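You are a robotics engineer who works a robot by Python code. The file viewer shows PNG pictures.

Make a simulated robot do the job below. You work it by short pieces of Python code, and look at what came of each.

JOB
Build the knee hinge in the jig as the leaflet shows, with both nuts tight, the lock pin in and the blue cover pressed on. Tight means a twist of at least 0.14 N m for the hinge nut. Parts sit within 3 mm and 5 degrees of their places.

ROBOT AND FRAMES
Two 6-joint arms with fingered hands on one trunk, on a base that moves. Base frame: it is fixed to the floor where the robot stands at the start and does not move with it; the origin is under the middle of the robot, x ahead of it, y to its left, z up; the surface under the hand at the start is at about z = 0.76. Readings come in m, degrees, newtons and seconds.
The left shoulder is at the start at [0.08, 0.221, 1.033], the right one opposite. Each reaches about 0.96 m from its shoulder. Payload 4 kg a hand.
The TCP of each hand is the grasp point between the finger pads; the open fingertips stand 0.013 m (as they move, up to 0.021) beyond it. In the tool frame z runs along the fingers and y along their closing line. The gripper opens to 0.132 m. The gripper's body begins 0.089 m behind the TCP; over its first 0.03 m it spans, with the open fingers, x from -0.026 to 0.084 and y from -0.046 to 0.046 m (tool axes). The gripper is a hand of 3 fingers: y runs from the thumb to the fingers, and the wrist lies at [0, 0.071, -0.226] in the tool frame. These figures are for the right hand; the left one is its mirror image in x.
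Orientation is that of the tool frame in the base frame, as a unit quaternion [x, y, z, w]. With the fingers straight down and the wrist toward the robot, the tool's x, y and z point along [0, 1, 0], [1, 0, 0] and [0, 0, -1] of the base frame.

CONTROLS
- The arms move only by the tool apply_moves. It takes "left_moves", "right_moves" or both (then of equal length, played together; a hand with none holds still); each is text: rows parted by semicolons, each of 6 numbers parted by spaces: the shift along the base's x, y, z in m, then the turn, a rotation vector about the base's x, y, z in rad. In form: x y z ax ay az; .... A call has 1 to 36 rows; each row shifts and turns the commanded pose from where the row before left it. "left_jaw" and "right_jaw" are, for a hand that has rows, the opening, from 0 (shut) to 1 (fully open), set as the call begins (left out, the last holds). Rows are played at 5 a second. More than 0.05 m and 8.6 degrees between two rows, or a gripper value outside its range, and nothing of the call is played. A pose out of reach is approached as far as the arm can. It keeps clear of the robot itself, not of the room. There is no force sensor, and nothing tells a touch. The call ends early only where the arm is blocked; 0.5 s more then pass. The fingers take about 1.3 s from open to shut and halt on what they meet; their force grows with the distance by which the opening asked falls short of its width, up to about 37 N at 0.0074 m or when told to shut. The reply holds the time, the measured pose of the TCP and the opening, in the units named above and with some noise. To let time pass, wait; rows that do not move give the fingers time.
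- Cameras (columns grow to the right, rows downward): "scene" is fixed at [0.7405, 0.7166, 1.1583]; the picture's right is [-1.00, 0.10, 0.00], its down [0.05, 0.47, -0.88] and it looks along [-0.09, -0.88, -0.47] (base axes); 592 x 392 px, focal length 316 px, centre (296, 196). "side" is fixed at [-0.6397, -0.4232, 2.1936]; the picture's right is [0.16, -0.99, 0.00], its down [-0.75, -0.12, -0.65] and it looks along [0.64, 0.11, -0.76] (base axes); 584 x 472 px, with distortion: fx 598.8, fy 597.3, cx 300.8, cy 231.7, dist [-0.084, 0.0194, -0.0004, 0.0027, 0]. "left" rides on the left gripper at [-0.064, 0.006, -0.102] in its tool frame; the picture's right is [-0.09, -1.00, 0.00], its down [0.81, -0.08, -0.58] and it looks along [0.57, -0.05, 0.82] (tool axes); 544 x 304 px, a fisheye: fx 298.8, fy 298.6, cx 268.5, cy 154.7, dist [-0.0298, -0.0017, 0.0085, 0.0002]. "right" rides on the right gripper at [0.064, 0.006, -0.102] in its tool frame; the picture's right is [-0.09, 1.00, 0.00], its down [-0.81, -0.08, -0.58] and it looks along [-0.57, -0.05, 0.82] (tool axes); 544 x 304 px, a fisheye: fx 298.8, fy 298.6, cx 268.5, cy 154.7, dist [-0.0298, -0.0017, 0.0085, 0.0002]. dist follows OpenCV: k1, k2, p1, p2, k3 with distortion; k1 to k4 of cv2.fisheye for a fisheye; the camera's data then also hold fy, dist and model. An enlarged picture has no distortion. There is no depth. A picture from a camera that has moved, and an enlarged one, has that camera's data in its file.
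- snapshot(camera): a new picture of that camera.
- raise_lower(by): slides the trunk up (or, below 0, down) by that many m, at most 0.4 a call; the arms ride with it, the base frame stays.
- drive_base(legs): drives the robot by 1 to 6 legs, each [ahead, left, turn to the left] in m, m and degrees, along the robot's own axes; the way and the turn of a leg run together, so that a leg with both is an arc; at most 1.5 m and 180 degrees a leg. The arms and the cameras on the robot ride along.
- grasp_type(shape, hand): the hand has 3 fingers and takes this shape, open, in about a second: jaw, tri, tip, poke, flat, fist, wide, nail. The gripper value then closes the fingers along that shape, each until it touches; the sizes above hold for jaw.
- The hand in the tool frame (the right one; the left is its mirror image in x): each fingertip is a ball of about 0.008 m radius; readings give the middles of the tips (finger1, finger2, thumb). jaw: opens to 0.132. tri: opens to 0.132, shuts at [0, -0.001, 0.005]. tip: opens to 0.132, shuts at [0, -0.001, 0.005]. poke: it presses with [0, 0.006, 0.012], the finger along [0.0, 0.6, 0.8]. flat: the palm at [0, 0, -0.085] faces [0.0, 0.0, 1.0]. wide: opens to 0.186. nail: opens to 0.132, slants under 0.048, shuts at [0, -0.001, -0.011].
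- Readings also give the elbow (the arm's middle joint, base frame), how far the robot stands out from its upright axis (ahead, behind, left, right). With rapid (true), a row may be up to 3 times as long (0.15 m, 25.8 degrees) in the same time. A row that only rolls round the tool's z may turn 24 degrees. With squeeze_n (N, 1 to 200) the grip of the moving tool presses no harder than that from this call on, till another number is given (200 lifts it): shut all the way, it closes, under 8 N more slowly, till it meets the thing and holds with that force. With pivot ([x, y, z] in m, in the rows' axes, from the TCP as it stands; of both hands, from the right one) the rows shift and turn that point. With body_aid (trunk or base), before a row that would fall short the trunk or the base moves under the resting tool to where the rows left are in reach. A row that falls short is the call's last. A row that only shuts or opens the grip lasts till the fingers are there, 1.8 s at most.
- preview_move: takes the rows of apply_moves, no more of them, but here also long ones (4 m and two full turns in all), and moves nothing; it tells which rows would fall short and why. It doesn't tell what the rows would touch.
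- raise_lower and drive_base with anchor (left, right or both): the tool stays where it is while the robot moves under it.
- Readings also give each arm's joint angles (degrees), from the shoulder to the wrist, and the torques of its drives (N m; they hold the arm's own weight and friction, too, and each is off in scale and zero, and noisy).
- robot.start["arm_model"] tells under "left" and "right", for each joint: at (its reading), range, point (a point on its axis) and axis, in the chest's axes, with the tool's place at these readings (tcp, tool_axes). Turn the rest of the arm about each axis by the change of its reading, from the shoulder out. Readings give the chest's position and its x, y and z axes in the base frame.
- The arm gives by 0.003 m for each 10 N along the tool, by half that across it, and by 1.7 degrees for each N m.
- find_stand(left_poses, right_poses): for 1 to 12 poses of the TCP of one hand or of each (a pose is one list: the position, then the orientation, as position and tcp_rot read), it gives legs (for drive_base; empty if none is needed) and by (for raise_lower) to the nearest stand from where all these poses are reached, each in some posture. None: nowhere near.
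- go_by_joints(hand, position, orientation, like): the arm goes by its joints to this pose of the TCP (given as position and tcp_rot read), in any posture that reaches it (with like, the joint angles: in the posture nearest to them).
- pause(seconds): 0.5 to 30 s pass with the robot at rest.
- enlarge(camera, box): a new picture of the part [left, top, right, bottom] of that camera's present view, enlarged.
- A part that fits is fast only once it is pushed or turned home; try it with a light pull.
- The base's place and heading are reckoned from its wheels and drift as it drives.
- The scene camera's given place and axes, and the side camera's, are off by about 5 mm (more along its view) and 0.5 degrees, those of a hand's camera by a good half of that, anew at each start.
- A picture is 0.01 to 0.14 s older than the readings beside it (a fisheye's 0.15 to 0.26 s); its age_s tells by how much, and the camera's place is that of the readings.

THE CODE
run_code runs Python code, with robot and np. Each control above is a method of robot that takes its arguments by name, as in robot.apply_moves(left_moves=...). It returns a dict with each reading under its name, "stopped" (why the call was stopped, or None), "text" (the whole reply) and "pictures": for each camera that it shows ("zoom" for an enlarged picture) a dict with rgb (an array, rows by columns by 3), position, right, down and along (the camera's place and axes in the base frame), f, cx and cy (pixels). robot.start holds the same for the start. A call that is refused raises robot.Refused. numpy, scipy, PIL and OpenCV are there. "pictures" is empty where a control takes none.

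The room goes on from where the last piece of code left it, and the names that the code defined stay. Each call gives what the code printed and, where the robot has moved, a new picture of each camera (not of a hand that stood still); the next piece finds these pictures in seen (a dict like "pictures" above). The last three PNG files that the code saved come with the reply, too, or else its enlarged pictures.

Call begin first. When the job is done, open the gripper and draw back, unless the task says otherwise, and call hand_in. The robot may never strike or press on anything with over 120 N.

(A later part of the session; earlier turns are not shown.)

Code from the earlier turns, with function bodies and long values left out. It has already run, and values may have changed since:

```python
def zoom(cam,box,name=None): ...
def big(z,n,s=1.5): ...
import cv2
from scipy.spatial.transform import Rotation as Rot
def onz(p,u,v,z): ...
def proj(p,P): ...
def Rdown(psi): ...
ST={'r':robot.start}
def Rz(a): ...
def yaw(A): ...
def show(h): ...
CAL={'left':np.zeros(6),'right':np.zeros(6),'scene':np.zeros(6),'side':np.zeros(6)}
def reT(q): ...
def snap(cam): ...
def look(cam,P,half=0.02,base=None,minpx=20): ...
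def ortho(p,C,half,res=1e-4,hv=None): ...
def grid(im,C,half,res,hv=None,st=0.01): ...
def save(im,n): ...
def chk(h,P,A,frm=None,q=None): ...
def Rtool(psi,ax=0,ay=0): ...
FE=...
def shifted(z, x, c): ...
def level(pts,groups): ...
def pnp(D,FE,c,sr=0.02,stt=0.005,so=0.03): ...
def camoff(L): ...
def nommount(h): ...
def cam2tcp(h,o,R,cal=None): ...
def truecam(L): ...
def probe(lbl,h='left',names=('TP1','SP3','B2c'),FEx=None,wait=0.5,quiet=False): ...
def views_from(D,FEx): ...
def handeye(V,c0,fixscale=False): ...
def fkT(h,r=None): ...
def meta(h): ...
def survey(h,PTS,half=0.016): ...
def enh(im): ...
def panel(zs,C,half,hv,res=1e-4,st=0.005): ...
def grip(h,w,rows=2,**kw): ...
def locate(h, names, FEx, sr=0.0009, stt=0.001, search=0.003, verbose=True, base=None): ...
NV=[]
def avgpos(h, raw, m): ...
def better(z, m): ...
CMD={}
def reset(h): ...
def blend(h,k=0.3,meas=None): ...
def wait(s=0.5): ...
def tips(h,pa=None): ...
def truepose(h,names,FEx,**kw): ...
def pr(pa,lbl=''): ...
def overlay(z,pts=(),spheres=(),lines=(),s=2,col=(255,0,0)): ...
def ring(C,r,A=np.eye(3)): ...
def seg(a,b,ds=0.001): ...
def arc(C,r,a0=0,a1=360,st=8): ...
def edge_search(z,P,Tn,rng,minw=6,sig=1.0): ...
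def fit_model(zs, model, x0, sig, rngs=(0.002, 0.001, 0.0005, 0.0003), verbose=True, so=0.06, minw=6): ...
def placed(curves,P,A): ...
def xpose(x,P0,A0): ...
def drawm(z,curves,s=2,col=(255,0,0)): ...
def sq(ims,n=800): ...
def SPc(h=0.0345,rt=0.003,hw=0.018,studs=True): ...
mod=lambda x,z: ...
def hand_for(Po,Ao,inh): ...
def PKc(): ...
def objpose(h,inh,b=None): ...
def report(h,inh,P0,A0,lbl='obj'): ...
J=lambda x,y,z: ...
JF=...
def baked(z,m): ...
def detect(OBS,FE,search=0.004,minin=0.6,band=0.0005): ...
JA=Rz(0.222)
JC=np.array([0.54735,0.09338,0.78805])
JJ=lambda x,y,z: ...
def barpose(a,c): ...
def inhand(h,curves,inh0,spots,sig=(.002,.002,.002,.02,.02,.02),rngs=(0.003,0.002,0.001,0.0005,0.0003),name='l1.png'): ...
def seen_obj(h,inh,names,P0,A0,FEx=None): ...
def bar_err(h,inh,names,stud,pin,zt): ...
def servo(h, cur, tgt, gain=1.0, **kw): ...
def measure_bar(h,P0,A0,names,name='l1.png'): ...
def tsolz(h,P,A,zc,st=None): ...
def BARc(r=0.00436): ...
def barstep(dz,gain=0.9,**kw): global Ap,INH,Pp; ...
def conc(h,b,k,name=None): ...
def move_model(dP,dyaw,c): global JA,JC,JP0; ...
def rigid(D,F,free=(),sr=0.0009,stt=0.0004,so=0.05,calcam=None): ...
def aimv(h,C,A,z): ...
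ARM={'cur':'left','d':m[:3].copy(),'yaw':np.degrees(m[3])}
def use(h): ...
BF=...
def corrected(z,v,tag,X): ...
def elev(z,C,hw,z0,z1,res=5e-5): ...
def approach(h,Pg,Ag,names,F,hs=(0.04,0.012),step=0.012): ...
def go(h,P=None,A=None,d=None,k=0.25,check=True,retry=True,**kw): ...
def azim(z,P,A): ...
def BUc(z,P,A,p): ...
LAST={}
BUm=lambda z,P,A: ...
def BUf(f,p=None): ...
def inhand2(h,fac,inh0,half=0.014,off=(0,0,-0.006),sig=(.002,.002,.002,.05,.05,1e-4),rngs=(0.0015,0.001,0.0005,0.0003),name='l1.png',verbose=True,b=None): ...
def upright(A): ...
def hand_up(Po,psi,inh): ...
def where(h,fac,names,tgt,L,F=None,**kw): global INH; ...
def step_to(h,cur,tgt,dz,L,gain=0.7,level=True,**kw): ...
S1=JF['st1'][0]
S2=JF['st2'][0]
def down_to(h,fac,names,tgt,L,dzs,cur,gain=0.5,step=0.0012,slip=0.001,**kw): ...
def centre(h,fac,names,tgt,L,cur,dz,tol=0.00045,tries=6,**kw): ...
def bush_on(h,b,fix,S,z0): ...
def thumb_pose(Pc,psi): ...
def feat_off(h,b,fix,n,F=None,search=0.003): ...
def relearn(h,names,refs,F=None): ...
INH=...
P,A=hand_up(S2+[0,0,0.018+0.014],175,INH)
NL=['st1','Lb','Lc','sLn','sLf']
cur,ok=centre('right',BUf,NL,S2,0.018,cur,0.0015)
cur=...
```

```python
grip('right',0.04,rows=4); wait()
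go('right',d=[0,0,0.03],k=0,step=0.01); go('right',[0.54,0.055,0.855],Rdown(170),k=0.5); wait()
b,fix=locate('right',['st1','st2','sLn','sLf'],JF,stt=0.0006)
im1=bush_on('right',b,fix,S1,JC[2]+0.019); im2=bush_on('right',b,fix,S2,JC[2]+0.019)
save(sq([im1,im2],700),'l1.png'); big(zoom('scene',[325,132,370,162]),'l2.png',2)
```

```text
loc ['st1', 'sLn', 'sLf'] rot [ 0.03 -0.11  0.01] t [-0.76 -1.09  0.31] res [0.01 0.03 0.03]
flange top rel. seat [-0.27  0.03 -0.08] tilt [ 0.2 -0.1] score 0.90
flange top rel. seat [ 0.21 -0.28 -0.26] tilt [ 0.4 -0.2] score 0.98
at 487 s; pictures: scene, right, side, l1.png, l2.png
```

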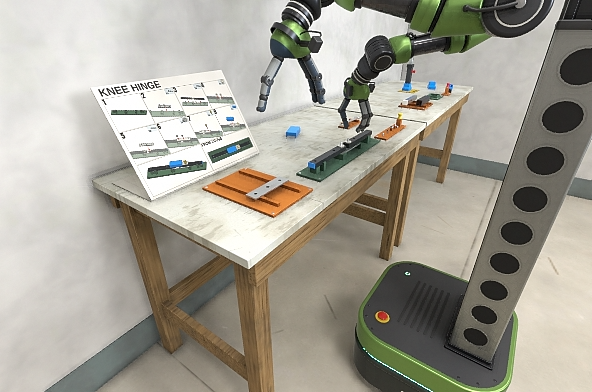

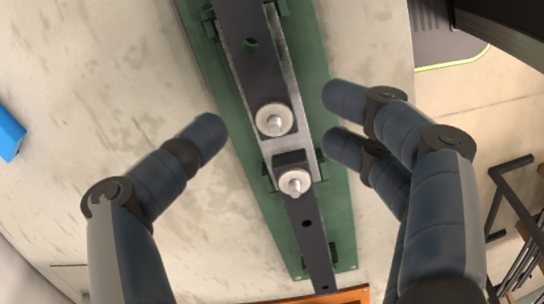

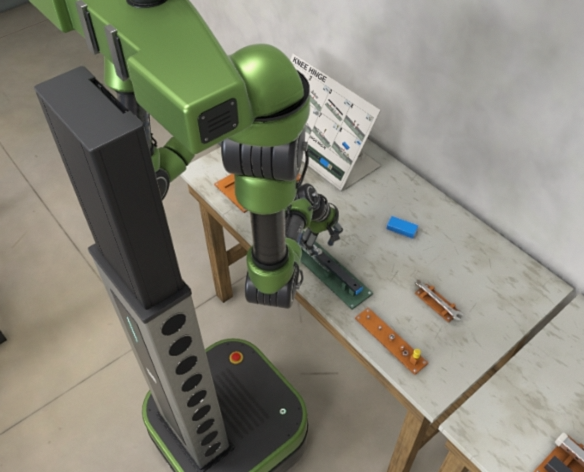

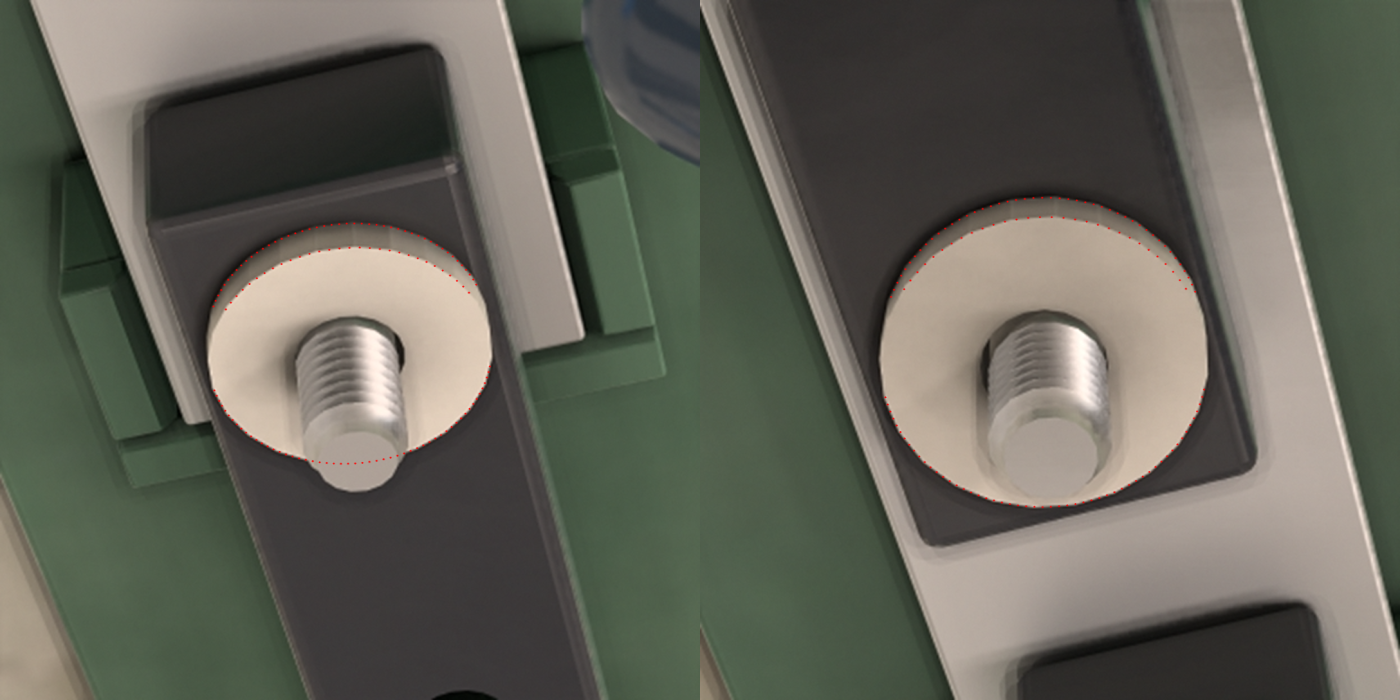

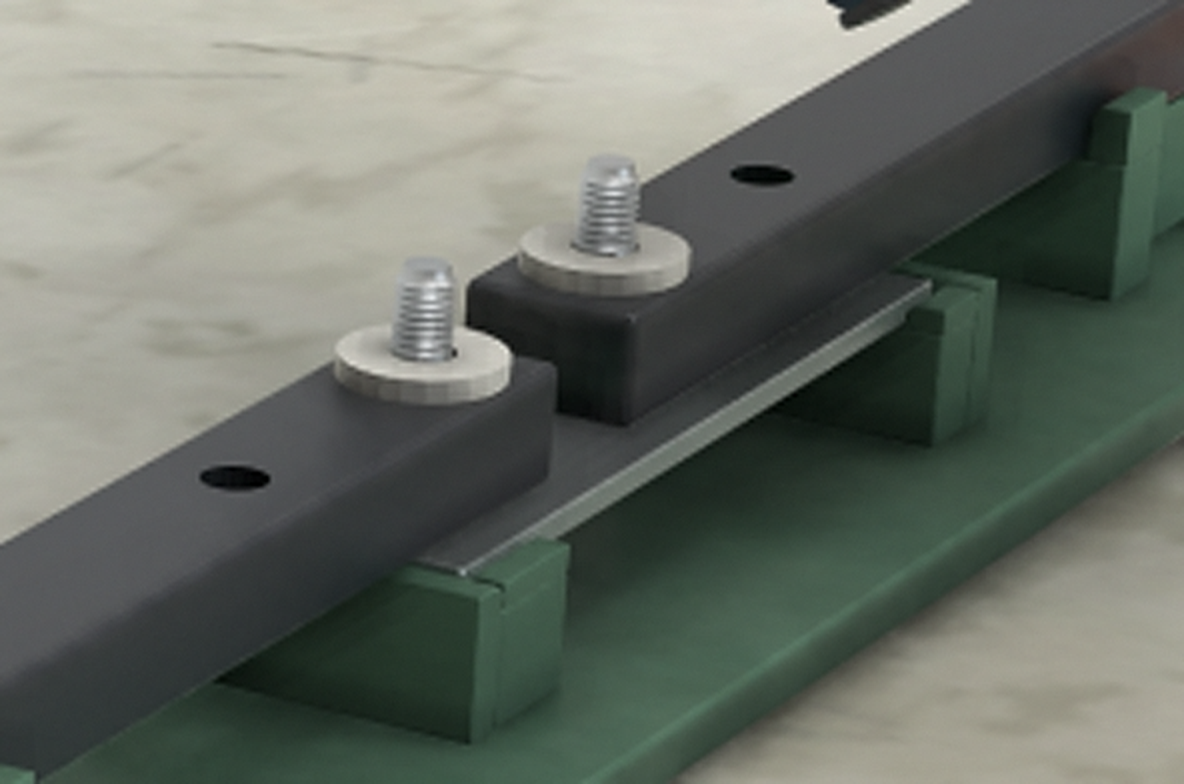

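```python
relearn('right',['Lb','Lc','Rb'],['st1','st2','sLn','sLf'])
go('right',[0.50,-0.17,0.90],Rdown(130))
use('left'); reset('left')
TPP=FE['TP2'][0]+(FE['TP3'][0]-FE['TP1'][0])/0.097*0.0025
d=FE['TP1'][0]-FE['TP3'][0]; TPA=Rz(np.degrees(np.arctan2(-d[0],d[1]))+180); print(TPP,yaw(TPA)-90)
Ag=TPA@Rdown(180)
for P,A in [(TPP+[-0.02,0,0.09],Rdown(290)),(TPP+[0,0,0.05],Ag)]:
    print(chk('left',P,A)); go('left',P,A,k=0.5)
grip('left',0.048); wait()
b,fix=locate('left',['TP1','TP2','TP3'],FE,stt=0.002,search=0.004)
zs=[fix(look('left',FE[k][0],0.024,b)) for k in ('TP1','TP3')]; print(zs[0]['position'])
save(np.hstack([grid(enh(ortho(z,FE[k][0],0.025,0.7e-4,0.025)),FE[k][0],0.025,0.7e-4,0.025,0.005) for z,k in zip(zs,('TP1','TP3'))]),'l1.png'); print(FE['TP1'],FE['TP3'])
```

```text
loc ['st1', 'sLn', 'sLf'] rot [ 0.03 -0.11  0.01] t [-0.75 -1.06  0.29] res [0.01 0.02 0.03]
Lb [ 0.2  -0.39  0.  ] 0.99
Lc [ 0.26 -0.37  0.  ] 0.86
Rb [-0.28 -0.18  0.  ] 0.38
[0.5748 0.4586 0.7815] 180.49111110497324
(np.float64(27.0), array([ 13.4,   0.2,   0. ,  82. , -39.8, -88. , -80.4]), np.float64(1.178))
(np.float64(7.1), array([  19.7,   17.3,    0. ,   52.6,  -13.3, -107.9,  -19.5]), np.float64(1.183))
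loc ['TP1', 'TP2', 'TP3'] rot [-0.02  0.    0.05] t [-0.63  0.36 -0.77] res [0.02 0.03 0.02]
[0.5853 0.3938 0.9292]
(array([0.5744, 0.5082, 0.7815]), np.float64(0.004275356824417605)) (array([0.5752, 0.411 , 0.7815]), np.float64(0.004309998730558683))
at 498 s; pictures: scene, right, left, side, l1.png
```

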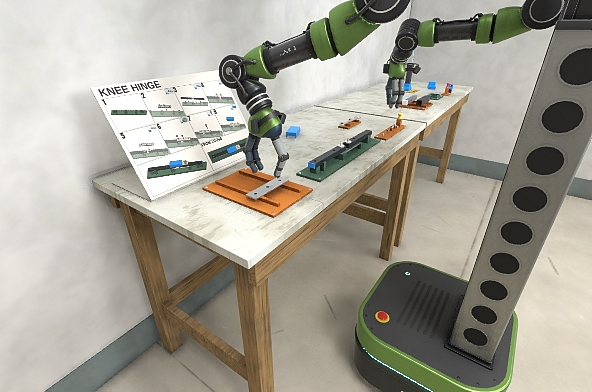

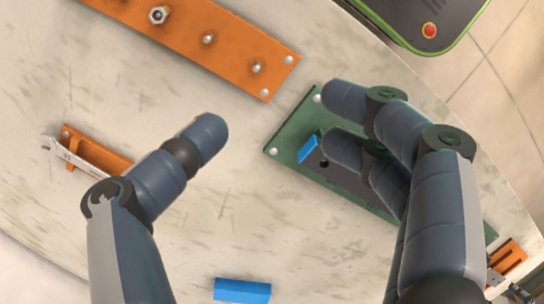

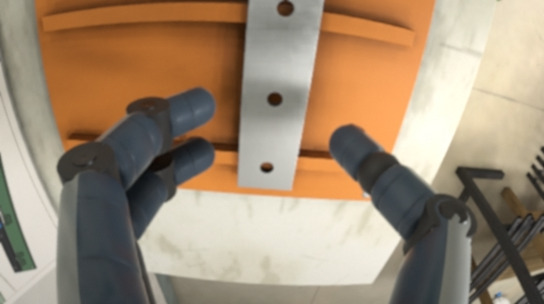

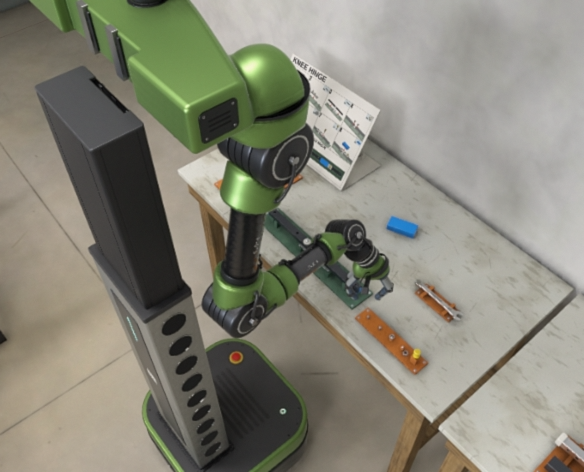

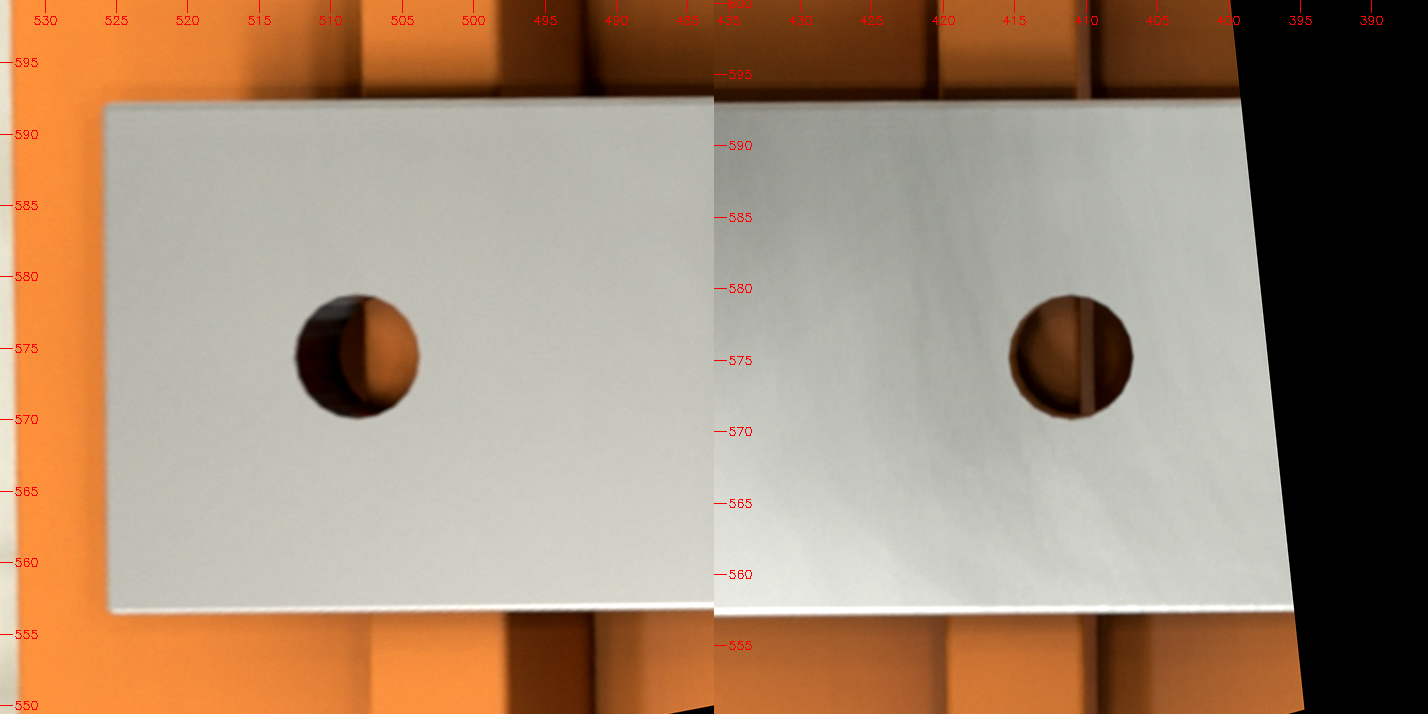

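```python
Ag=TPA@Rtool(180,-1.2,0); Pg=TPP+[0,0,0.0024]+TPA@[0,0,0]
pa,b,fix=approach('left',Pg,Ag,['TP1','TP2','TP3'],FE,hs=(0.03,0.012)); print((tips('left',pa)-TPP)*1e3)
e=pa[0]-Pg
if np.abs(e).max()>0.0009:
    go('left',d=-e*0.8,k=0,n=1); wait(); pa,b,fix=truepose('left',['TP1','TP2','TP3'],FE,stt=0.0006); print((tips('left',pa)-TPP)*1e3)
grip('left',0.0325,rows=5,squeeze_n=200); r=wait(); print(r['left_width'],(np.array(r['left_fingertips'])*1e3).round(1).tolist())
INH=(pa[1].T@(TPP-pa[0]),pa[1].T@TPA)
go('left',d=[0,0,0.008],k=0,step=0.004); go('left',d=[0,0,0.02],k=0,step=0.01); wait()
def TPc(hw=0.018):
    return [seg((s*hw,-0.065,-0.0002),(s*hw,-0.026,-0.0002)) for s in(1,-1)]+[seg((s*hw,0.024,-0.0002),(s*hw,0.055,-0.0002)) for s in (1,-1)]+[seg((-0.016,-0.0672,0),(0.016,-0.0672,0))]+[arc((0,y,0),0.00433,st=5) for y in (0.0476,-0.0025,-0.04955)]
TSP=[((0,-0.05,0),0.02),((0,-0.0025,0),0.008),((0,0.042,0),0.02)]
INH=inhand('left',TPc(),INH,TSP); print(INH[0]*1e3,np.degrees(Rot.from_matrix(Rdown(180)@INH[1]).as_rotvec()))
```

```text
above [ 0.62  0.07 10.52] cmd [-0.06  0.01 11.67]
loc ['TP1', 'TP2', 'TP3'] rot [-0.03  0.    0.13] t [-0.12  0.32 -0.93] res [0.02 0.03 0.02]
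at [ 0.3   0.1  -0.83] [ 0.03  0.03 -0.25]
[[ 32.8562 -12.5635  -3.2697]
 [ 32.6297  12.2352  -2.1584]
 [-32.8069   0.2614  -3.5036]]
0.0335 [[-12.6, 25.1, 4.2], [12.2, 25.5, 5.0], [0.3, -25.3, 3.5]]
edges 384 median err mm 0.024 inl 0.98
inhand change [ 0.61  0.35 -0.73] [ 0.54 -0.58 -0.55] sd [0.02 0.04 0.08] [0.06 0.23 0.02]
[0.255  0.2692 2.3122] [-0.5    -0.5928 -0.3076]
at 507 s; pictures: scene, left, side
```

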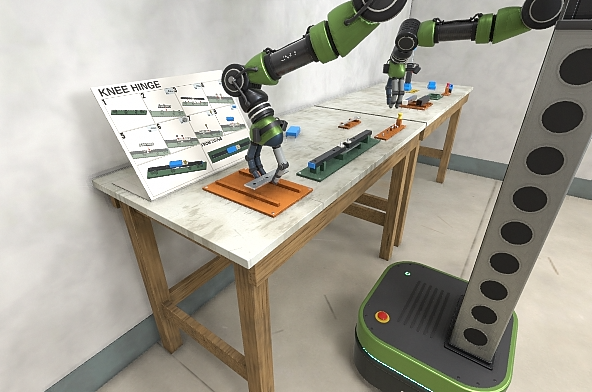

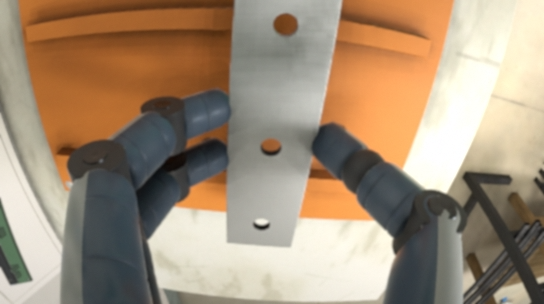

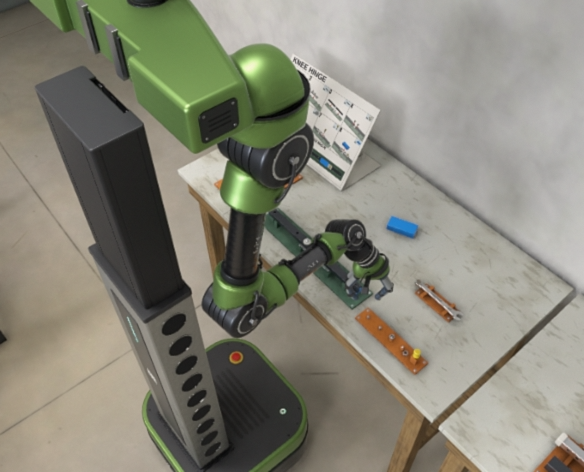

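```python
S1=JF['st1'][0]; S2=JF['st2'][0]; d=S1-S2; TA=Rz(np.degrees(np.arctan2(-d[0],d[1]))); TP0=np.r_[((S1+S2)/2+TA@[0,-0.02255,0])[:2],JC[2]+0.023]; print(TP0,yaw(TA)-90)
go('left',[0.57,0.44,0.835],Rdown(330),astep=5)
go('left',[0.55,0.36,0.865],Rdown(260),astep=5)
go('left',[0.546,0.16,0.865],Rdown(200),astep=5)
P,A=hand_for(TP0+[0,0,0.04],TA,INH); go('left',P,A,astep=5)
P,A=hand_for(TP0+[0,0,0.018],TA,INH); go('left',P,A,step=0.008); wait()
def tpstate(names=('Rc','sRn','sRf'),name=None):
    global INH
    INH=inhand('left',TPc(),INH,TSP,rngs=(0.002,0.001,0.0005,0.0003),name=name)
    b,fix=locate('left',names,JF,stt=0.0006,search=0.002); Pp,Ap,_=objpose('left',INH,fix(b))
    for n,y,t in (('h1',0.0476,S1),('h2',-0.0025,S2)): print(n,((Pp+Ap@[0,y,0]-np.r_[t[:2],TP0[2]])*1e3).round(2),end=' ')
    print(np.degrees(Rot.from_matrix(Ap@TA.T).as_rotvec()).round(2)); LAST['b']=b; LAST['fix']=fix; return Pp,Ap
Pp,Ap=tpstate()
def tpviews():
    ims=[]
    for S in (S1,S2):
        z=LAST['fix'](look('left',S+[0,0,0.005],0.008,LAST['b'])); ims.append(drawm(z,placed(TPc(),Pp,Ap)+[arc(S,0.003)]))
    save(sq(ims,700),'l1.png'); big(zoom('scene',[322,130,372,163]),'l2.png',1.7)
tpviews()
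```

```text
[0.546  0.0781 0.8109] 0.6460515459397556
edges 60 median err mm 0.097 inl 0.53
inhand change [-1.51 -0.1   2.94] [-1.55  0.52 -0.78] sd [0.07 0.11 0.3 ] [0.23 0.56 0.1 ]
loc ['Rc', 'sRn', 'sRf'] rot [ 0.15 -0.07  0.06] t [-2.59 -1.14  0.13] res [0.11 0.06 0.03]
h1 [-0.6   0.32 20.  ] h2 [-1.45  0.25 21.19] [-1.36  0.82 -0.99]
at 518 s; pictures: scene, left, side, l1.png, l2.png
```

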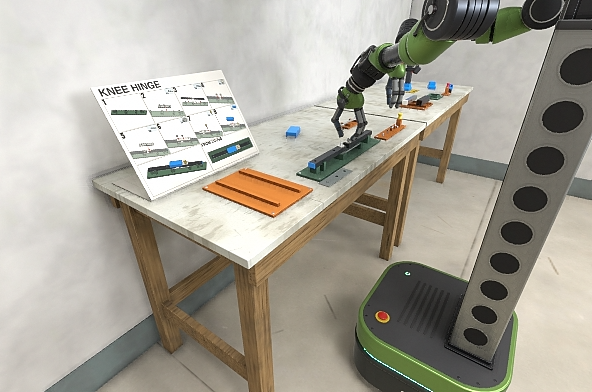

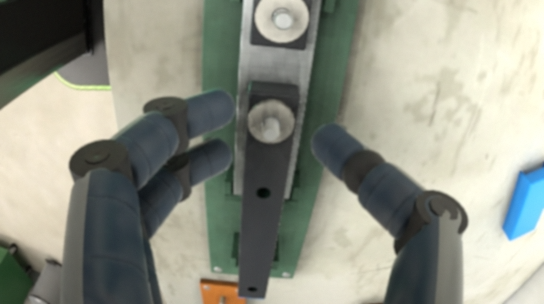

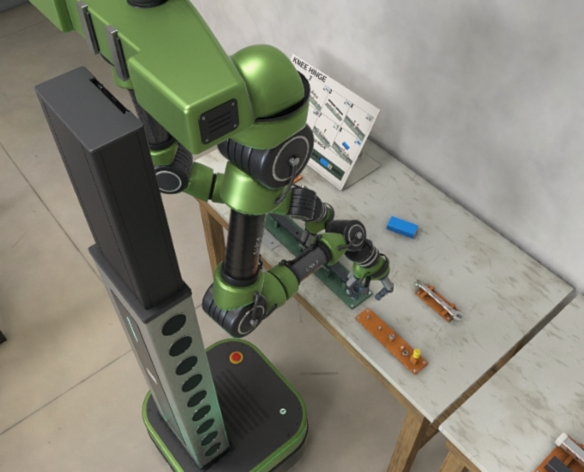

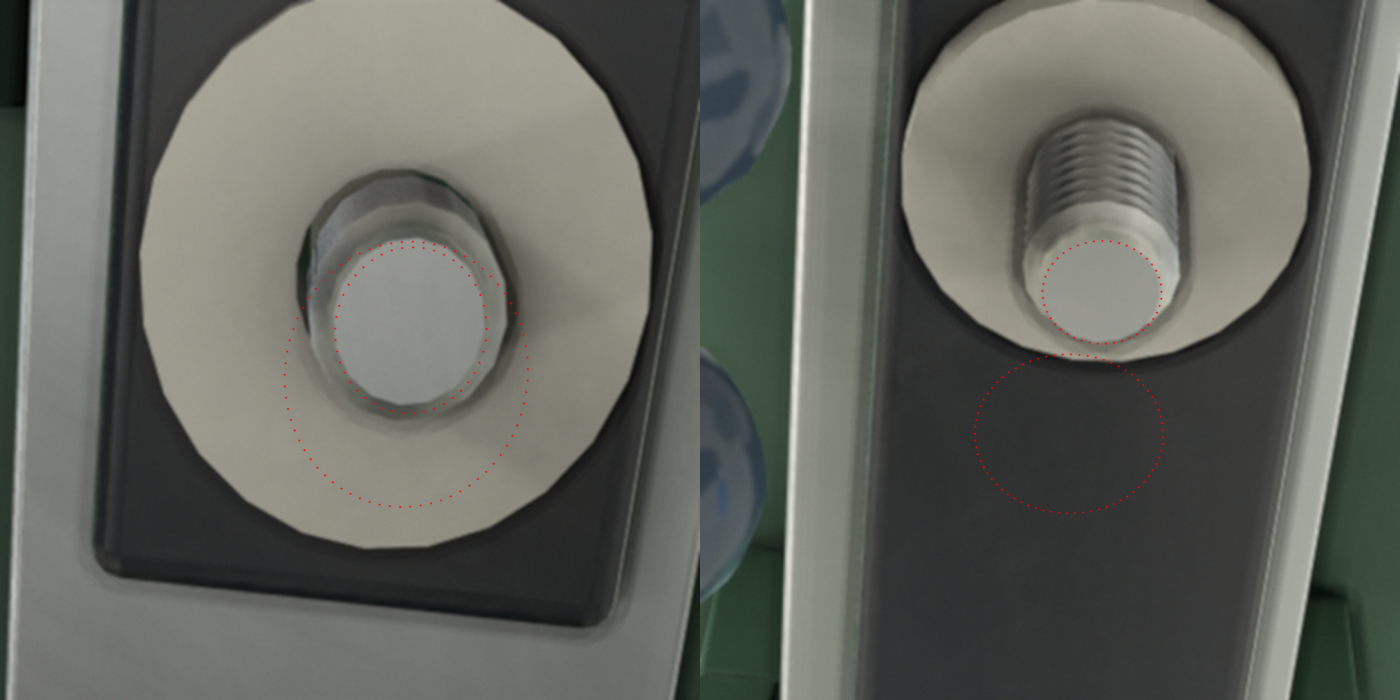

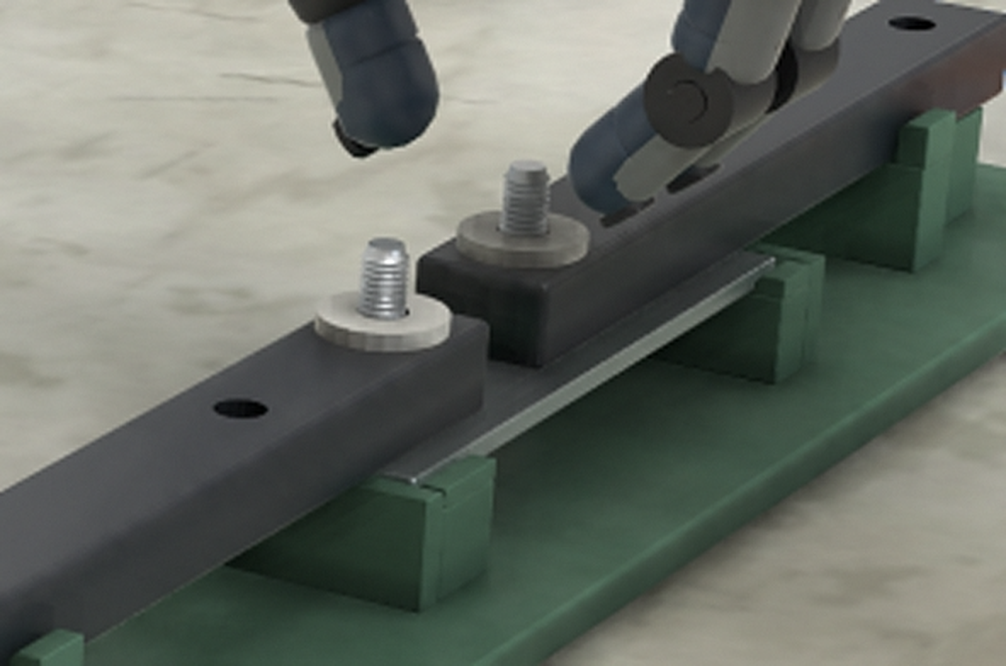

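```python
print(ST['r']['left_width'])
go('left',d=[0,0,0.05],step=0.02); grip('left',0.13)
A=Rtool(200,0,-15); P=aimv('left',(0.49,0.23,0.76),A,0.89); print(P,chk('left',P,A)); go('left',P,A); wait()
b,fix=locate('left',['st1','st2','Lb','Lc','sLn','sLf'],JF,stt=0.0006); C=[0.5,0.22,0.764]
save(grid(ortho(fix(b),C,0.1,2.5e-4,0.14),C,0.1,2.5e-4,0.14,0.02),'l1.png'); big(zoom('scene',[295,140,375,193]),'l2.png',1.7)
```

```text
0.0334
[0.464  0.2778 0.89  ] (np.float64(42.9), array([ -27.9,  -22.5,    0. ,  104.1,  -41.3,  -66.8, -126.4]), np.float64(1.179))
loc ['st1', 'Lb', 'Lc', 'sLn', 'sLf'] rot [0.1  0.22 0.03] t [-0.55 -0.93  0.21] res [0.11 0.24 0.21 0.02 0.06]
at 524 s; pictures: scene, left, side, l1.png, l2.png
```

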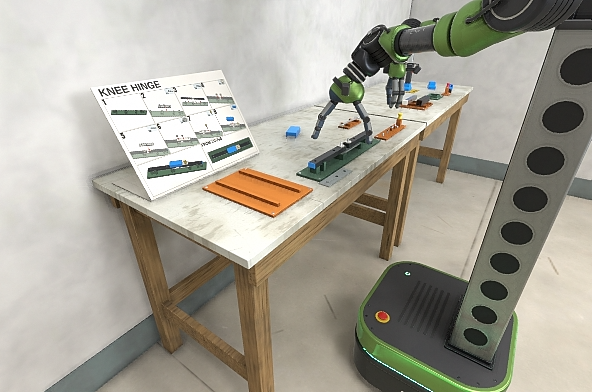

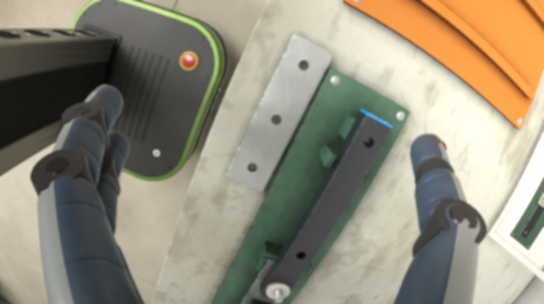

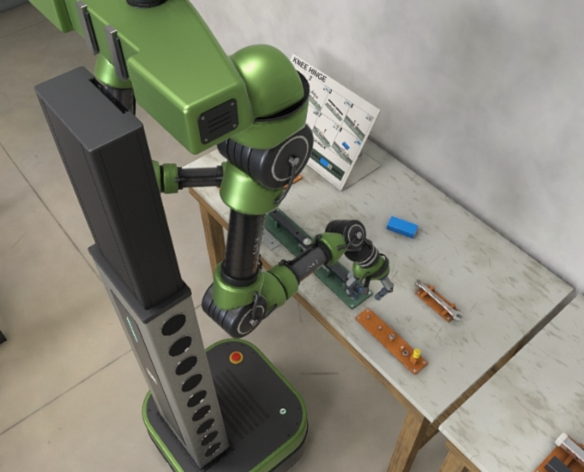

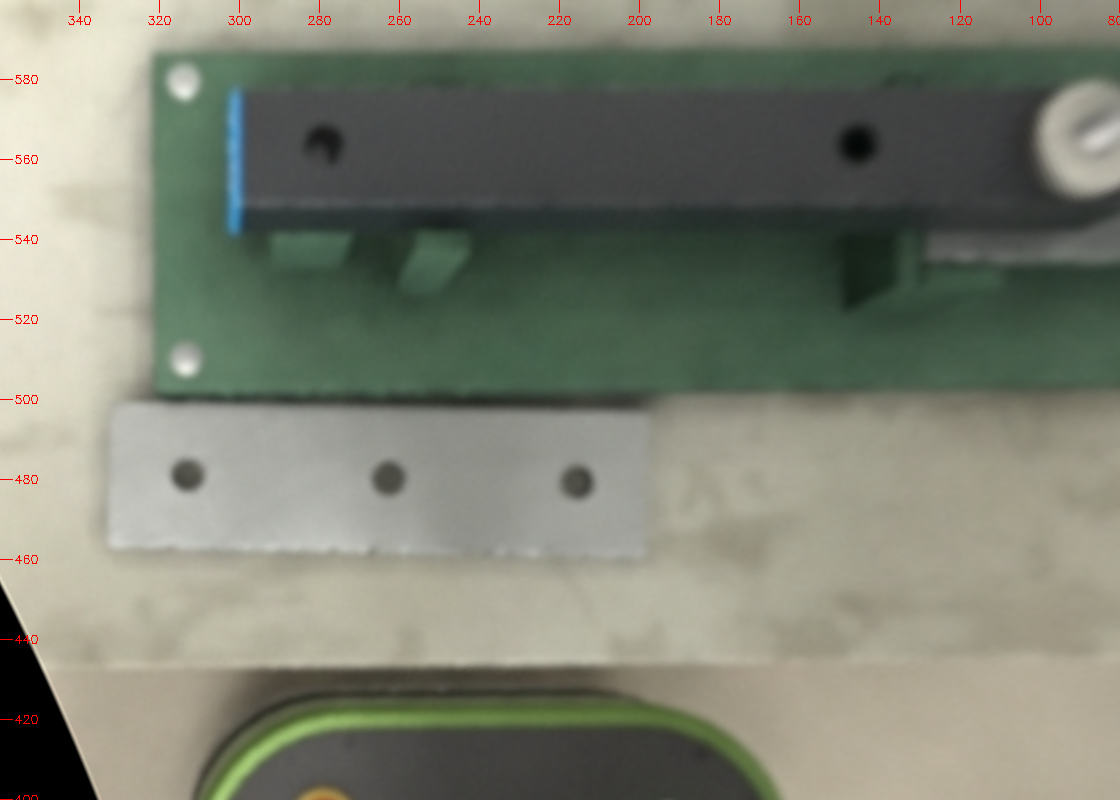

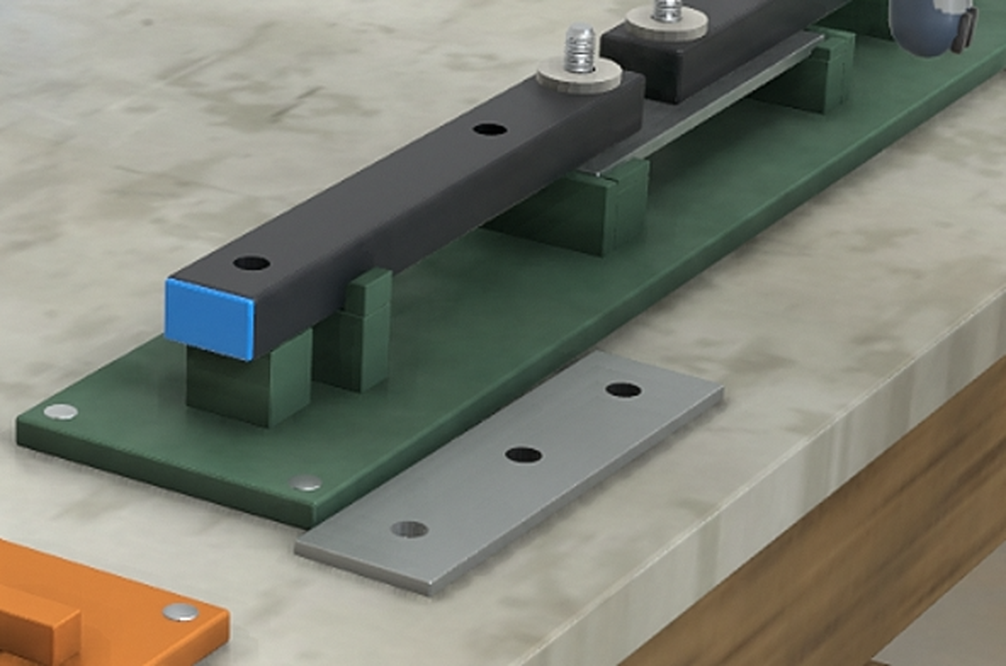

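```python
def find_plate(h,b,fix,P0,A0,rngs=(0.003,0.002,0.001,0.0005,0.0003),sig=(.003,.003,.002,.003,.003,.03)):
    zs=[look(h,P0+A0@[0,y,0],0.02,b) for y in (0.0476,-0.0025,-0.04955)]; zs=[fix(z) for z in zs if z]
    cv=[arc((0,y,0),0.00428,st=5) for y in (0.0476,-0.0025,-0.04955)]
    x,sd=fit_model(zs,lambda x,z:placed(cv,*xpose(x,P0,A0)),np.zeros(6),sig,rngs); P,A=xpose(x,P0,A0); print(P*1e3,'yaw %.2f'%(yaw(A)-90),np.degrees(A[:2,2]),sd[:3]*1e3); return P,A,zs
PP_,PA_,zs=find_plate('left',b,fix,np.array([0.4802,0.2652,0.764]),Rz(-1.0))
def face(z,P,A,y,half=0.021,res=0.8e-4):
    n=int(2*half/res); g=half-(np.arange(n)+.5)*res; X,Y=np.meshgrid(g,g+y,indexing='ij'); px=proj(z,P+np.c_[X.ravel(),Y.ravel(),0*X.ravel()]@A.T).astype(np.float32)
    im=cv2.remap(z['rgb'],px[:,0].reshape(n,n),px[:,1].reshape(n,n),cv2.INTER_CUBIC).astype(np.float32).mean(-1)
    m=((np.abs(X)<0.0168)&(np.hypot(X,Y-y)>0.0055)&(Y>-0.066)&(Y<0.066)&(im>0)).astype(np.float32)
    bl=lambda s:cv2.GaussianBlur(im*m,(0,0),s)/(cv2.GaussianBlur(m,(0,0),s)+1e-6)
    return np.clip(128+(bl(3)-bl(30))*60*m,0,255).astype(np.uint8)
old=[]
for t in (0,1):
    Dv=NV[t+5][1]; c=reT(Dv[0][1])['position']; row=[]
    for k,y in (('TP3',0.0476),('TP2',-0.0025),('TP1',-0.04955)):
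        dd=[d for d in Dv if d[0]==k]
        if not dd: row.append(np.zeros((525,525),np.uint8)); continue
        z=reT(dd[0][1]); C=onz(z,*dd[0][2],0.7817); Ao=Rz(180.2); row.append(face(z,C-Ao@[0,y,0],Ao,y))
    old.append(np.hstack(row))
save(np.vstack(old+[np.hstack([face(z,PP_,PA_,y) for z,y in zip(zs,(0.0476,-0.0025,-0.04955))])]),'l1.png')
```

```text
edges 216 median err mm 0.028 inl 1.00
[480.8818 265.2202 764.6725] yaw -1.02 [-0.0197  0.0099] [0.03   0.0285 0.1557]
at 524 s; pictures: l1.png
```

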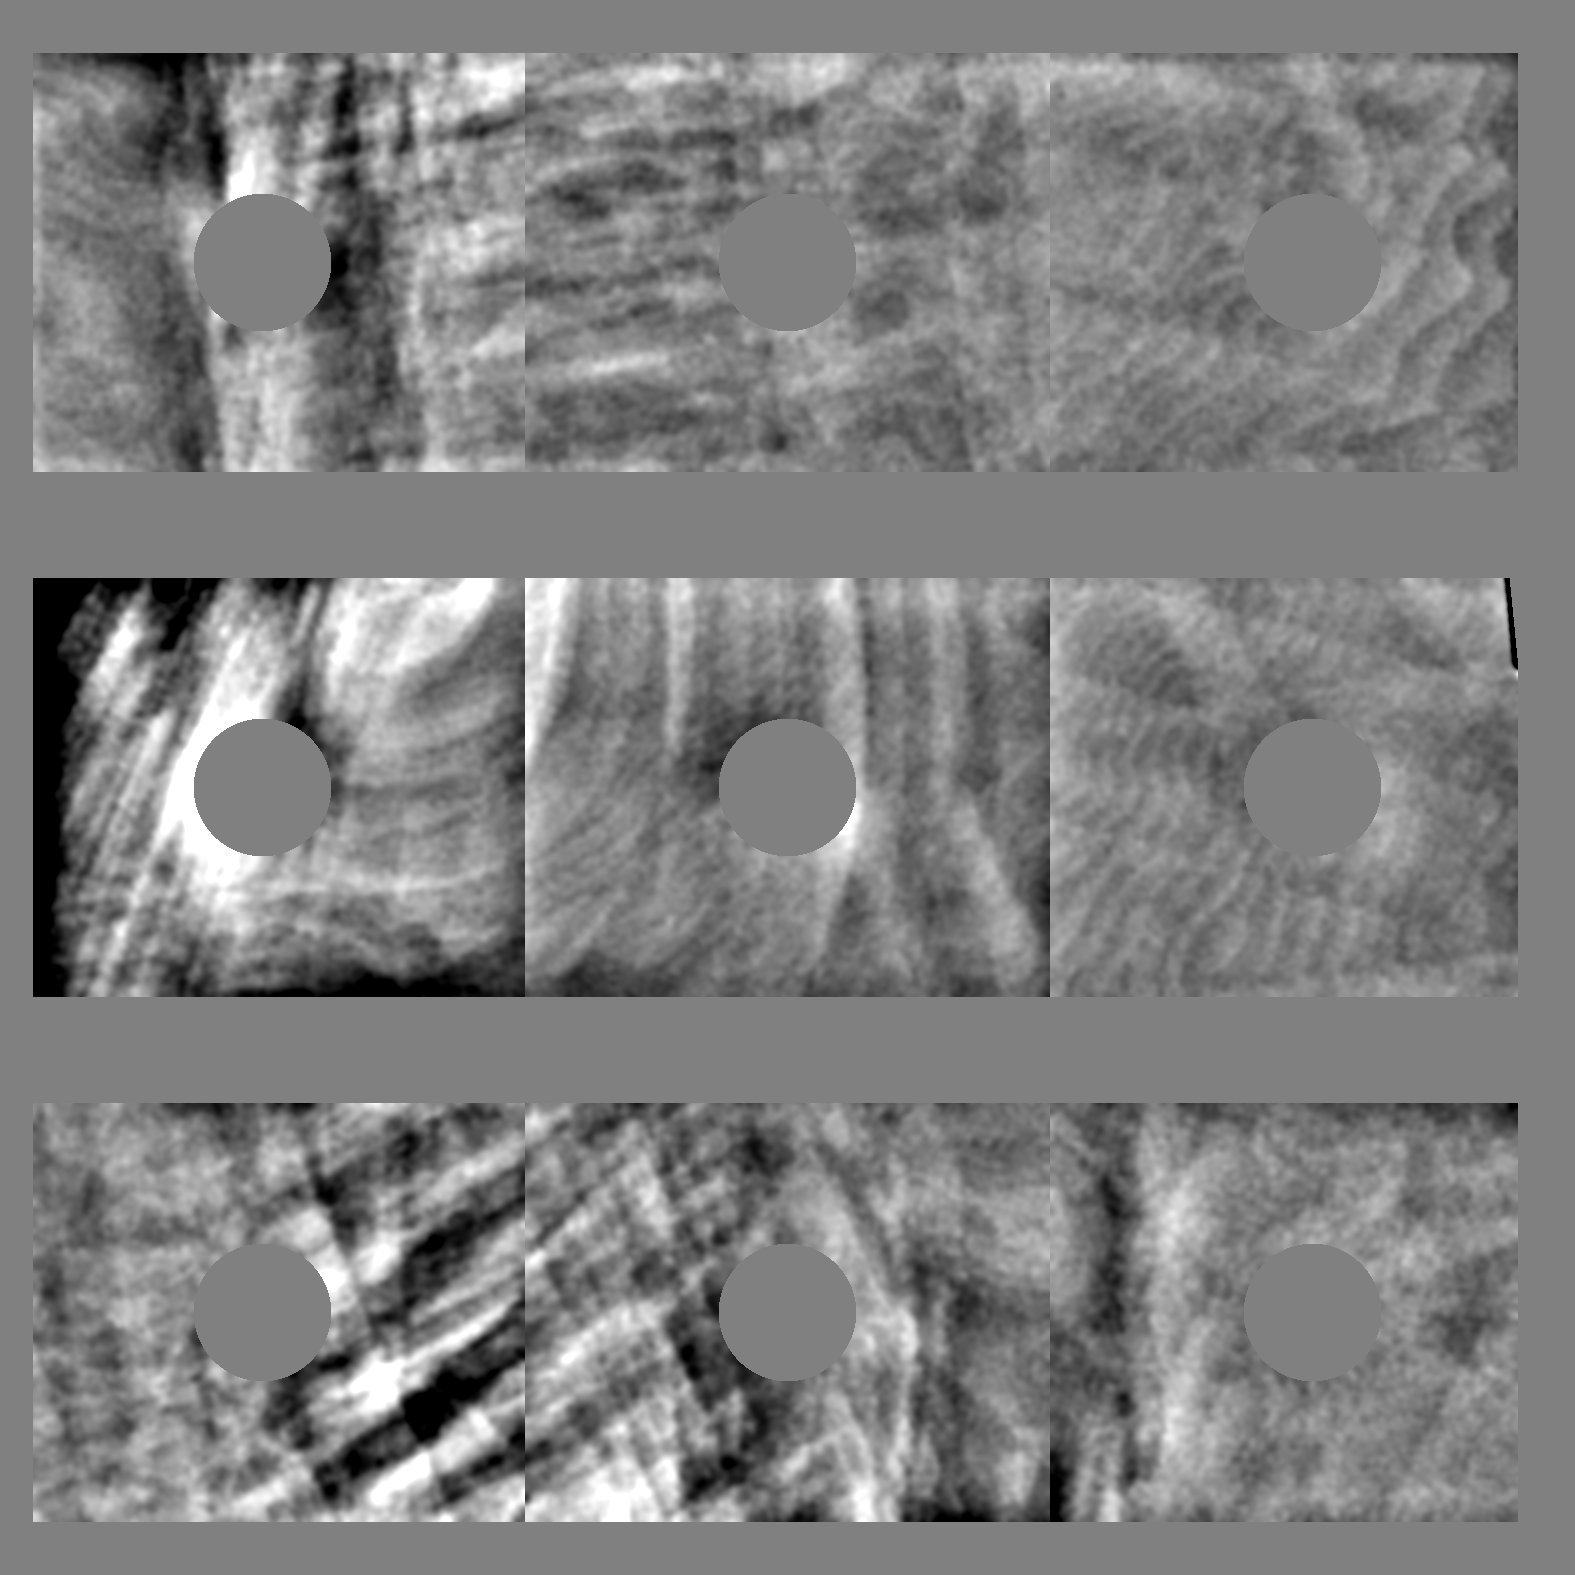

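```python
import inspect, time
names=[k for k,v in list(globals().items()) if inspect.isfunction(v)]
np.set_printoptions(precision=4,suppress=True,linewidth=150)
print('JF',{k:(v[0],round(float(v[1]),4)) for k,v in JF.items()})
print('BF',{k:(v[0],round(float(v[1]),4)) for k,v in BF.items()})
print('JC',JC,yaw(JA)); print('TP0',TP0,'TA',TA,'TSP',TSP); print('PP',PP_,PA_); print('INH',INH); print('CAL',CAL); print('CMD',CMD); print(ARM)
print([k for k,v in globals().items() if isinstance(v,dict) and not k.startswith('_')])
show('left'); show('right')
```

```text
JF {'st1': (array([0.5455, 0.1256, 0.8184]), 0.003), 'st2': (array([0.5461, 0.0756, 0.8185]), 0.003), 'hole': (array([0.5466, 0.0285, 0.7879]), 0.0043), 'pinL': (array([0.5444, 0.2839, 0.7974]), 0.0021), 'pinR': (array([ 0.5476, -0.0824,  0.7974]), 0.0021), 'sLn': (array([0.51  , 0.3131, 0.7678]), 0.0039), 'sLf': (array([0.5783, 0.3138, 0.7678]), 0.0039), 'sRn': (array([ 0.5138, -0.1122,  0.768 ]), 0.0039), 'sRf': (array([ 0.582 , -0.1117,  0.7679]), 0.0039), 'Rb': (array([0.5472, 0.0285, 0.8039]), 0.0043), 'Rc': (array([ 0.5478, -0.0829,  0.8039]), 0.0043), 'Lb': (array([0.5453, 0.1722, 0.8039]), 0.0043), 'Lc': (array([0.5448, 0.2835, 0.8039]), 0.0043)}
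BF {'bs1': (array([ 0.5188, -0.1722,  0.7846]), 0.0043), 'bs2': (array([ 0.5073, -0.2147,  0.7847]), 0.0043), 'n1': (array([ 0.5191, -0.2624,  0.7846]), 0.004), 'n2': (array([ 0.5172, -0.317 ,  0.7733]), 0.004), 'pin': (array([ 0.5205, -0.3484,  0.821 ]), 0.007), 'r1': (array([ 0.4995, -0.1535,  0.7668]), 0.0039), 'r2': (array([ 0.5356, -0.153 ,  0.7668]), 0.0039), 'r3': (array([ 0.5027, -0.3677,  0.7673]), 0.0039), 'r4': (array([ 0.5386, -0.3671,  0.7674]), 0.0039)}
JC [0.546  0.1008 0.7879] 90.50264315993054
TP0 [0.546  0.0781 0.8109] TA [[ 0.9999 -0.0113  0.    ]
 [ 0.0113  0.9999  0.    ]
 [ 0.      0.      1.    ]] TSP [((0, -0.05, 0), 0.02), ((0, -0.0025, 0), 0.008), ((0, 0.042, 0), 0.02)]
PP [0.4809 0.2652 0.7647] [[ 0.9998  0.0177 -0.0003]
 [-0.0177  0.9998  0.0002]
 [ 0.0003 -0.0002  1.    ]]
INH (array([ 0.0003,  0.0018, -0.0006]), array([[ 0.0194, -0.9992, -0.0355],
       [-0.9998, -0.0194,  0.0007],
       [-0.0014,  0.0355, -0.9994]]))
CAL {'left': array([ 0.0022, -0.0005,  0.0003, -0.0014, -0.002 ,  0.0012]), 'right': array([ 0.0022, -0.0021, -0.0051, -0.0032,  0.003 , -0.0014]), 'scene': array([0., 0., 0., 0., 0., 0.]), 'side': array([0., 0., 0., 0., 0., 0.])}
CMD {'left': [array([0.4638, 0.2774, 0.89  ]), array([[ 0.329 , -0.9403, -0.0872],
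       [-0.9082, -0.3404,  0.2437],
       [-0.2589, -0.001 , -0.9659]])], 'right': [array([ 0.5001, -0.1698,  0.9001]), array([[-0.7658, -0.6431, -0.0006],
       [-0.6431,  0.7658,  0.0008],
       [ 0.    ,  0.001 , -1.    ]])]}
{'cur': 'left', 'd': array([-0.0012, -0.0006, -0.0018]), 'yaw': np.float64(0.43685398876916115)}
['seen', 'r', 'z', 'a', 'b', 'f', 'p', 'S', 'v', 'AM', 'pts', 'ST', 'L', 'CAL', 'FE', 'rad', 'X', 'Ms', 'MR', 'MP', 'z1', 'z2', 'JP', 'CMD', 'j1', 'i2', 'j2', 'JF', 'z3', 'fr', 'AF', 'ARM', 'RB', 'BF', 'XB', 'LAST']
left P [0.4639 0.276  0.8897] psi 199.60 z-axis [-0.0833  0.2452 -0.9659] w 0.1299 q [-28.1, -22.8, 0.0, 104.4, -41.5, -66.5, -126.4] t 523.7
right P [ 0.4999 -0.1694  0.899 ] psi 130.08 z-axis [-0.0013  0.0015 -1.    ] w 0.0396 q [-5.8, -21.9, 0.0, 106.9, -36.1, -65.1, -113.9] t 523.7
at 524 s; pictures: none, as the robot has not moved
```

```python
b=snap('left'); save(cv2.resize(b['rgb'],None,fx=2.2,fy=2.2,interpolation=cv2.INTER_CUBIC),'l1.png')
big(zoom('scene',[200,80,420,200]),'l2.png',1.3)
s=snap('side'); save(cv2.resize(s['rgb'],None,fx=2,fy=2,interpolation=cv2.INTER_CUBIC),'l3.png')
```

```text
at 524 s; pictures: l1.png, l2.png, l3.png
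```

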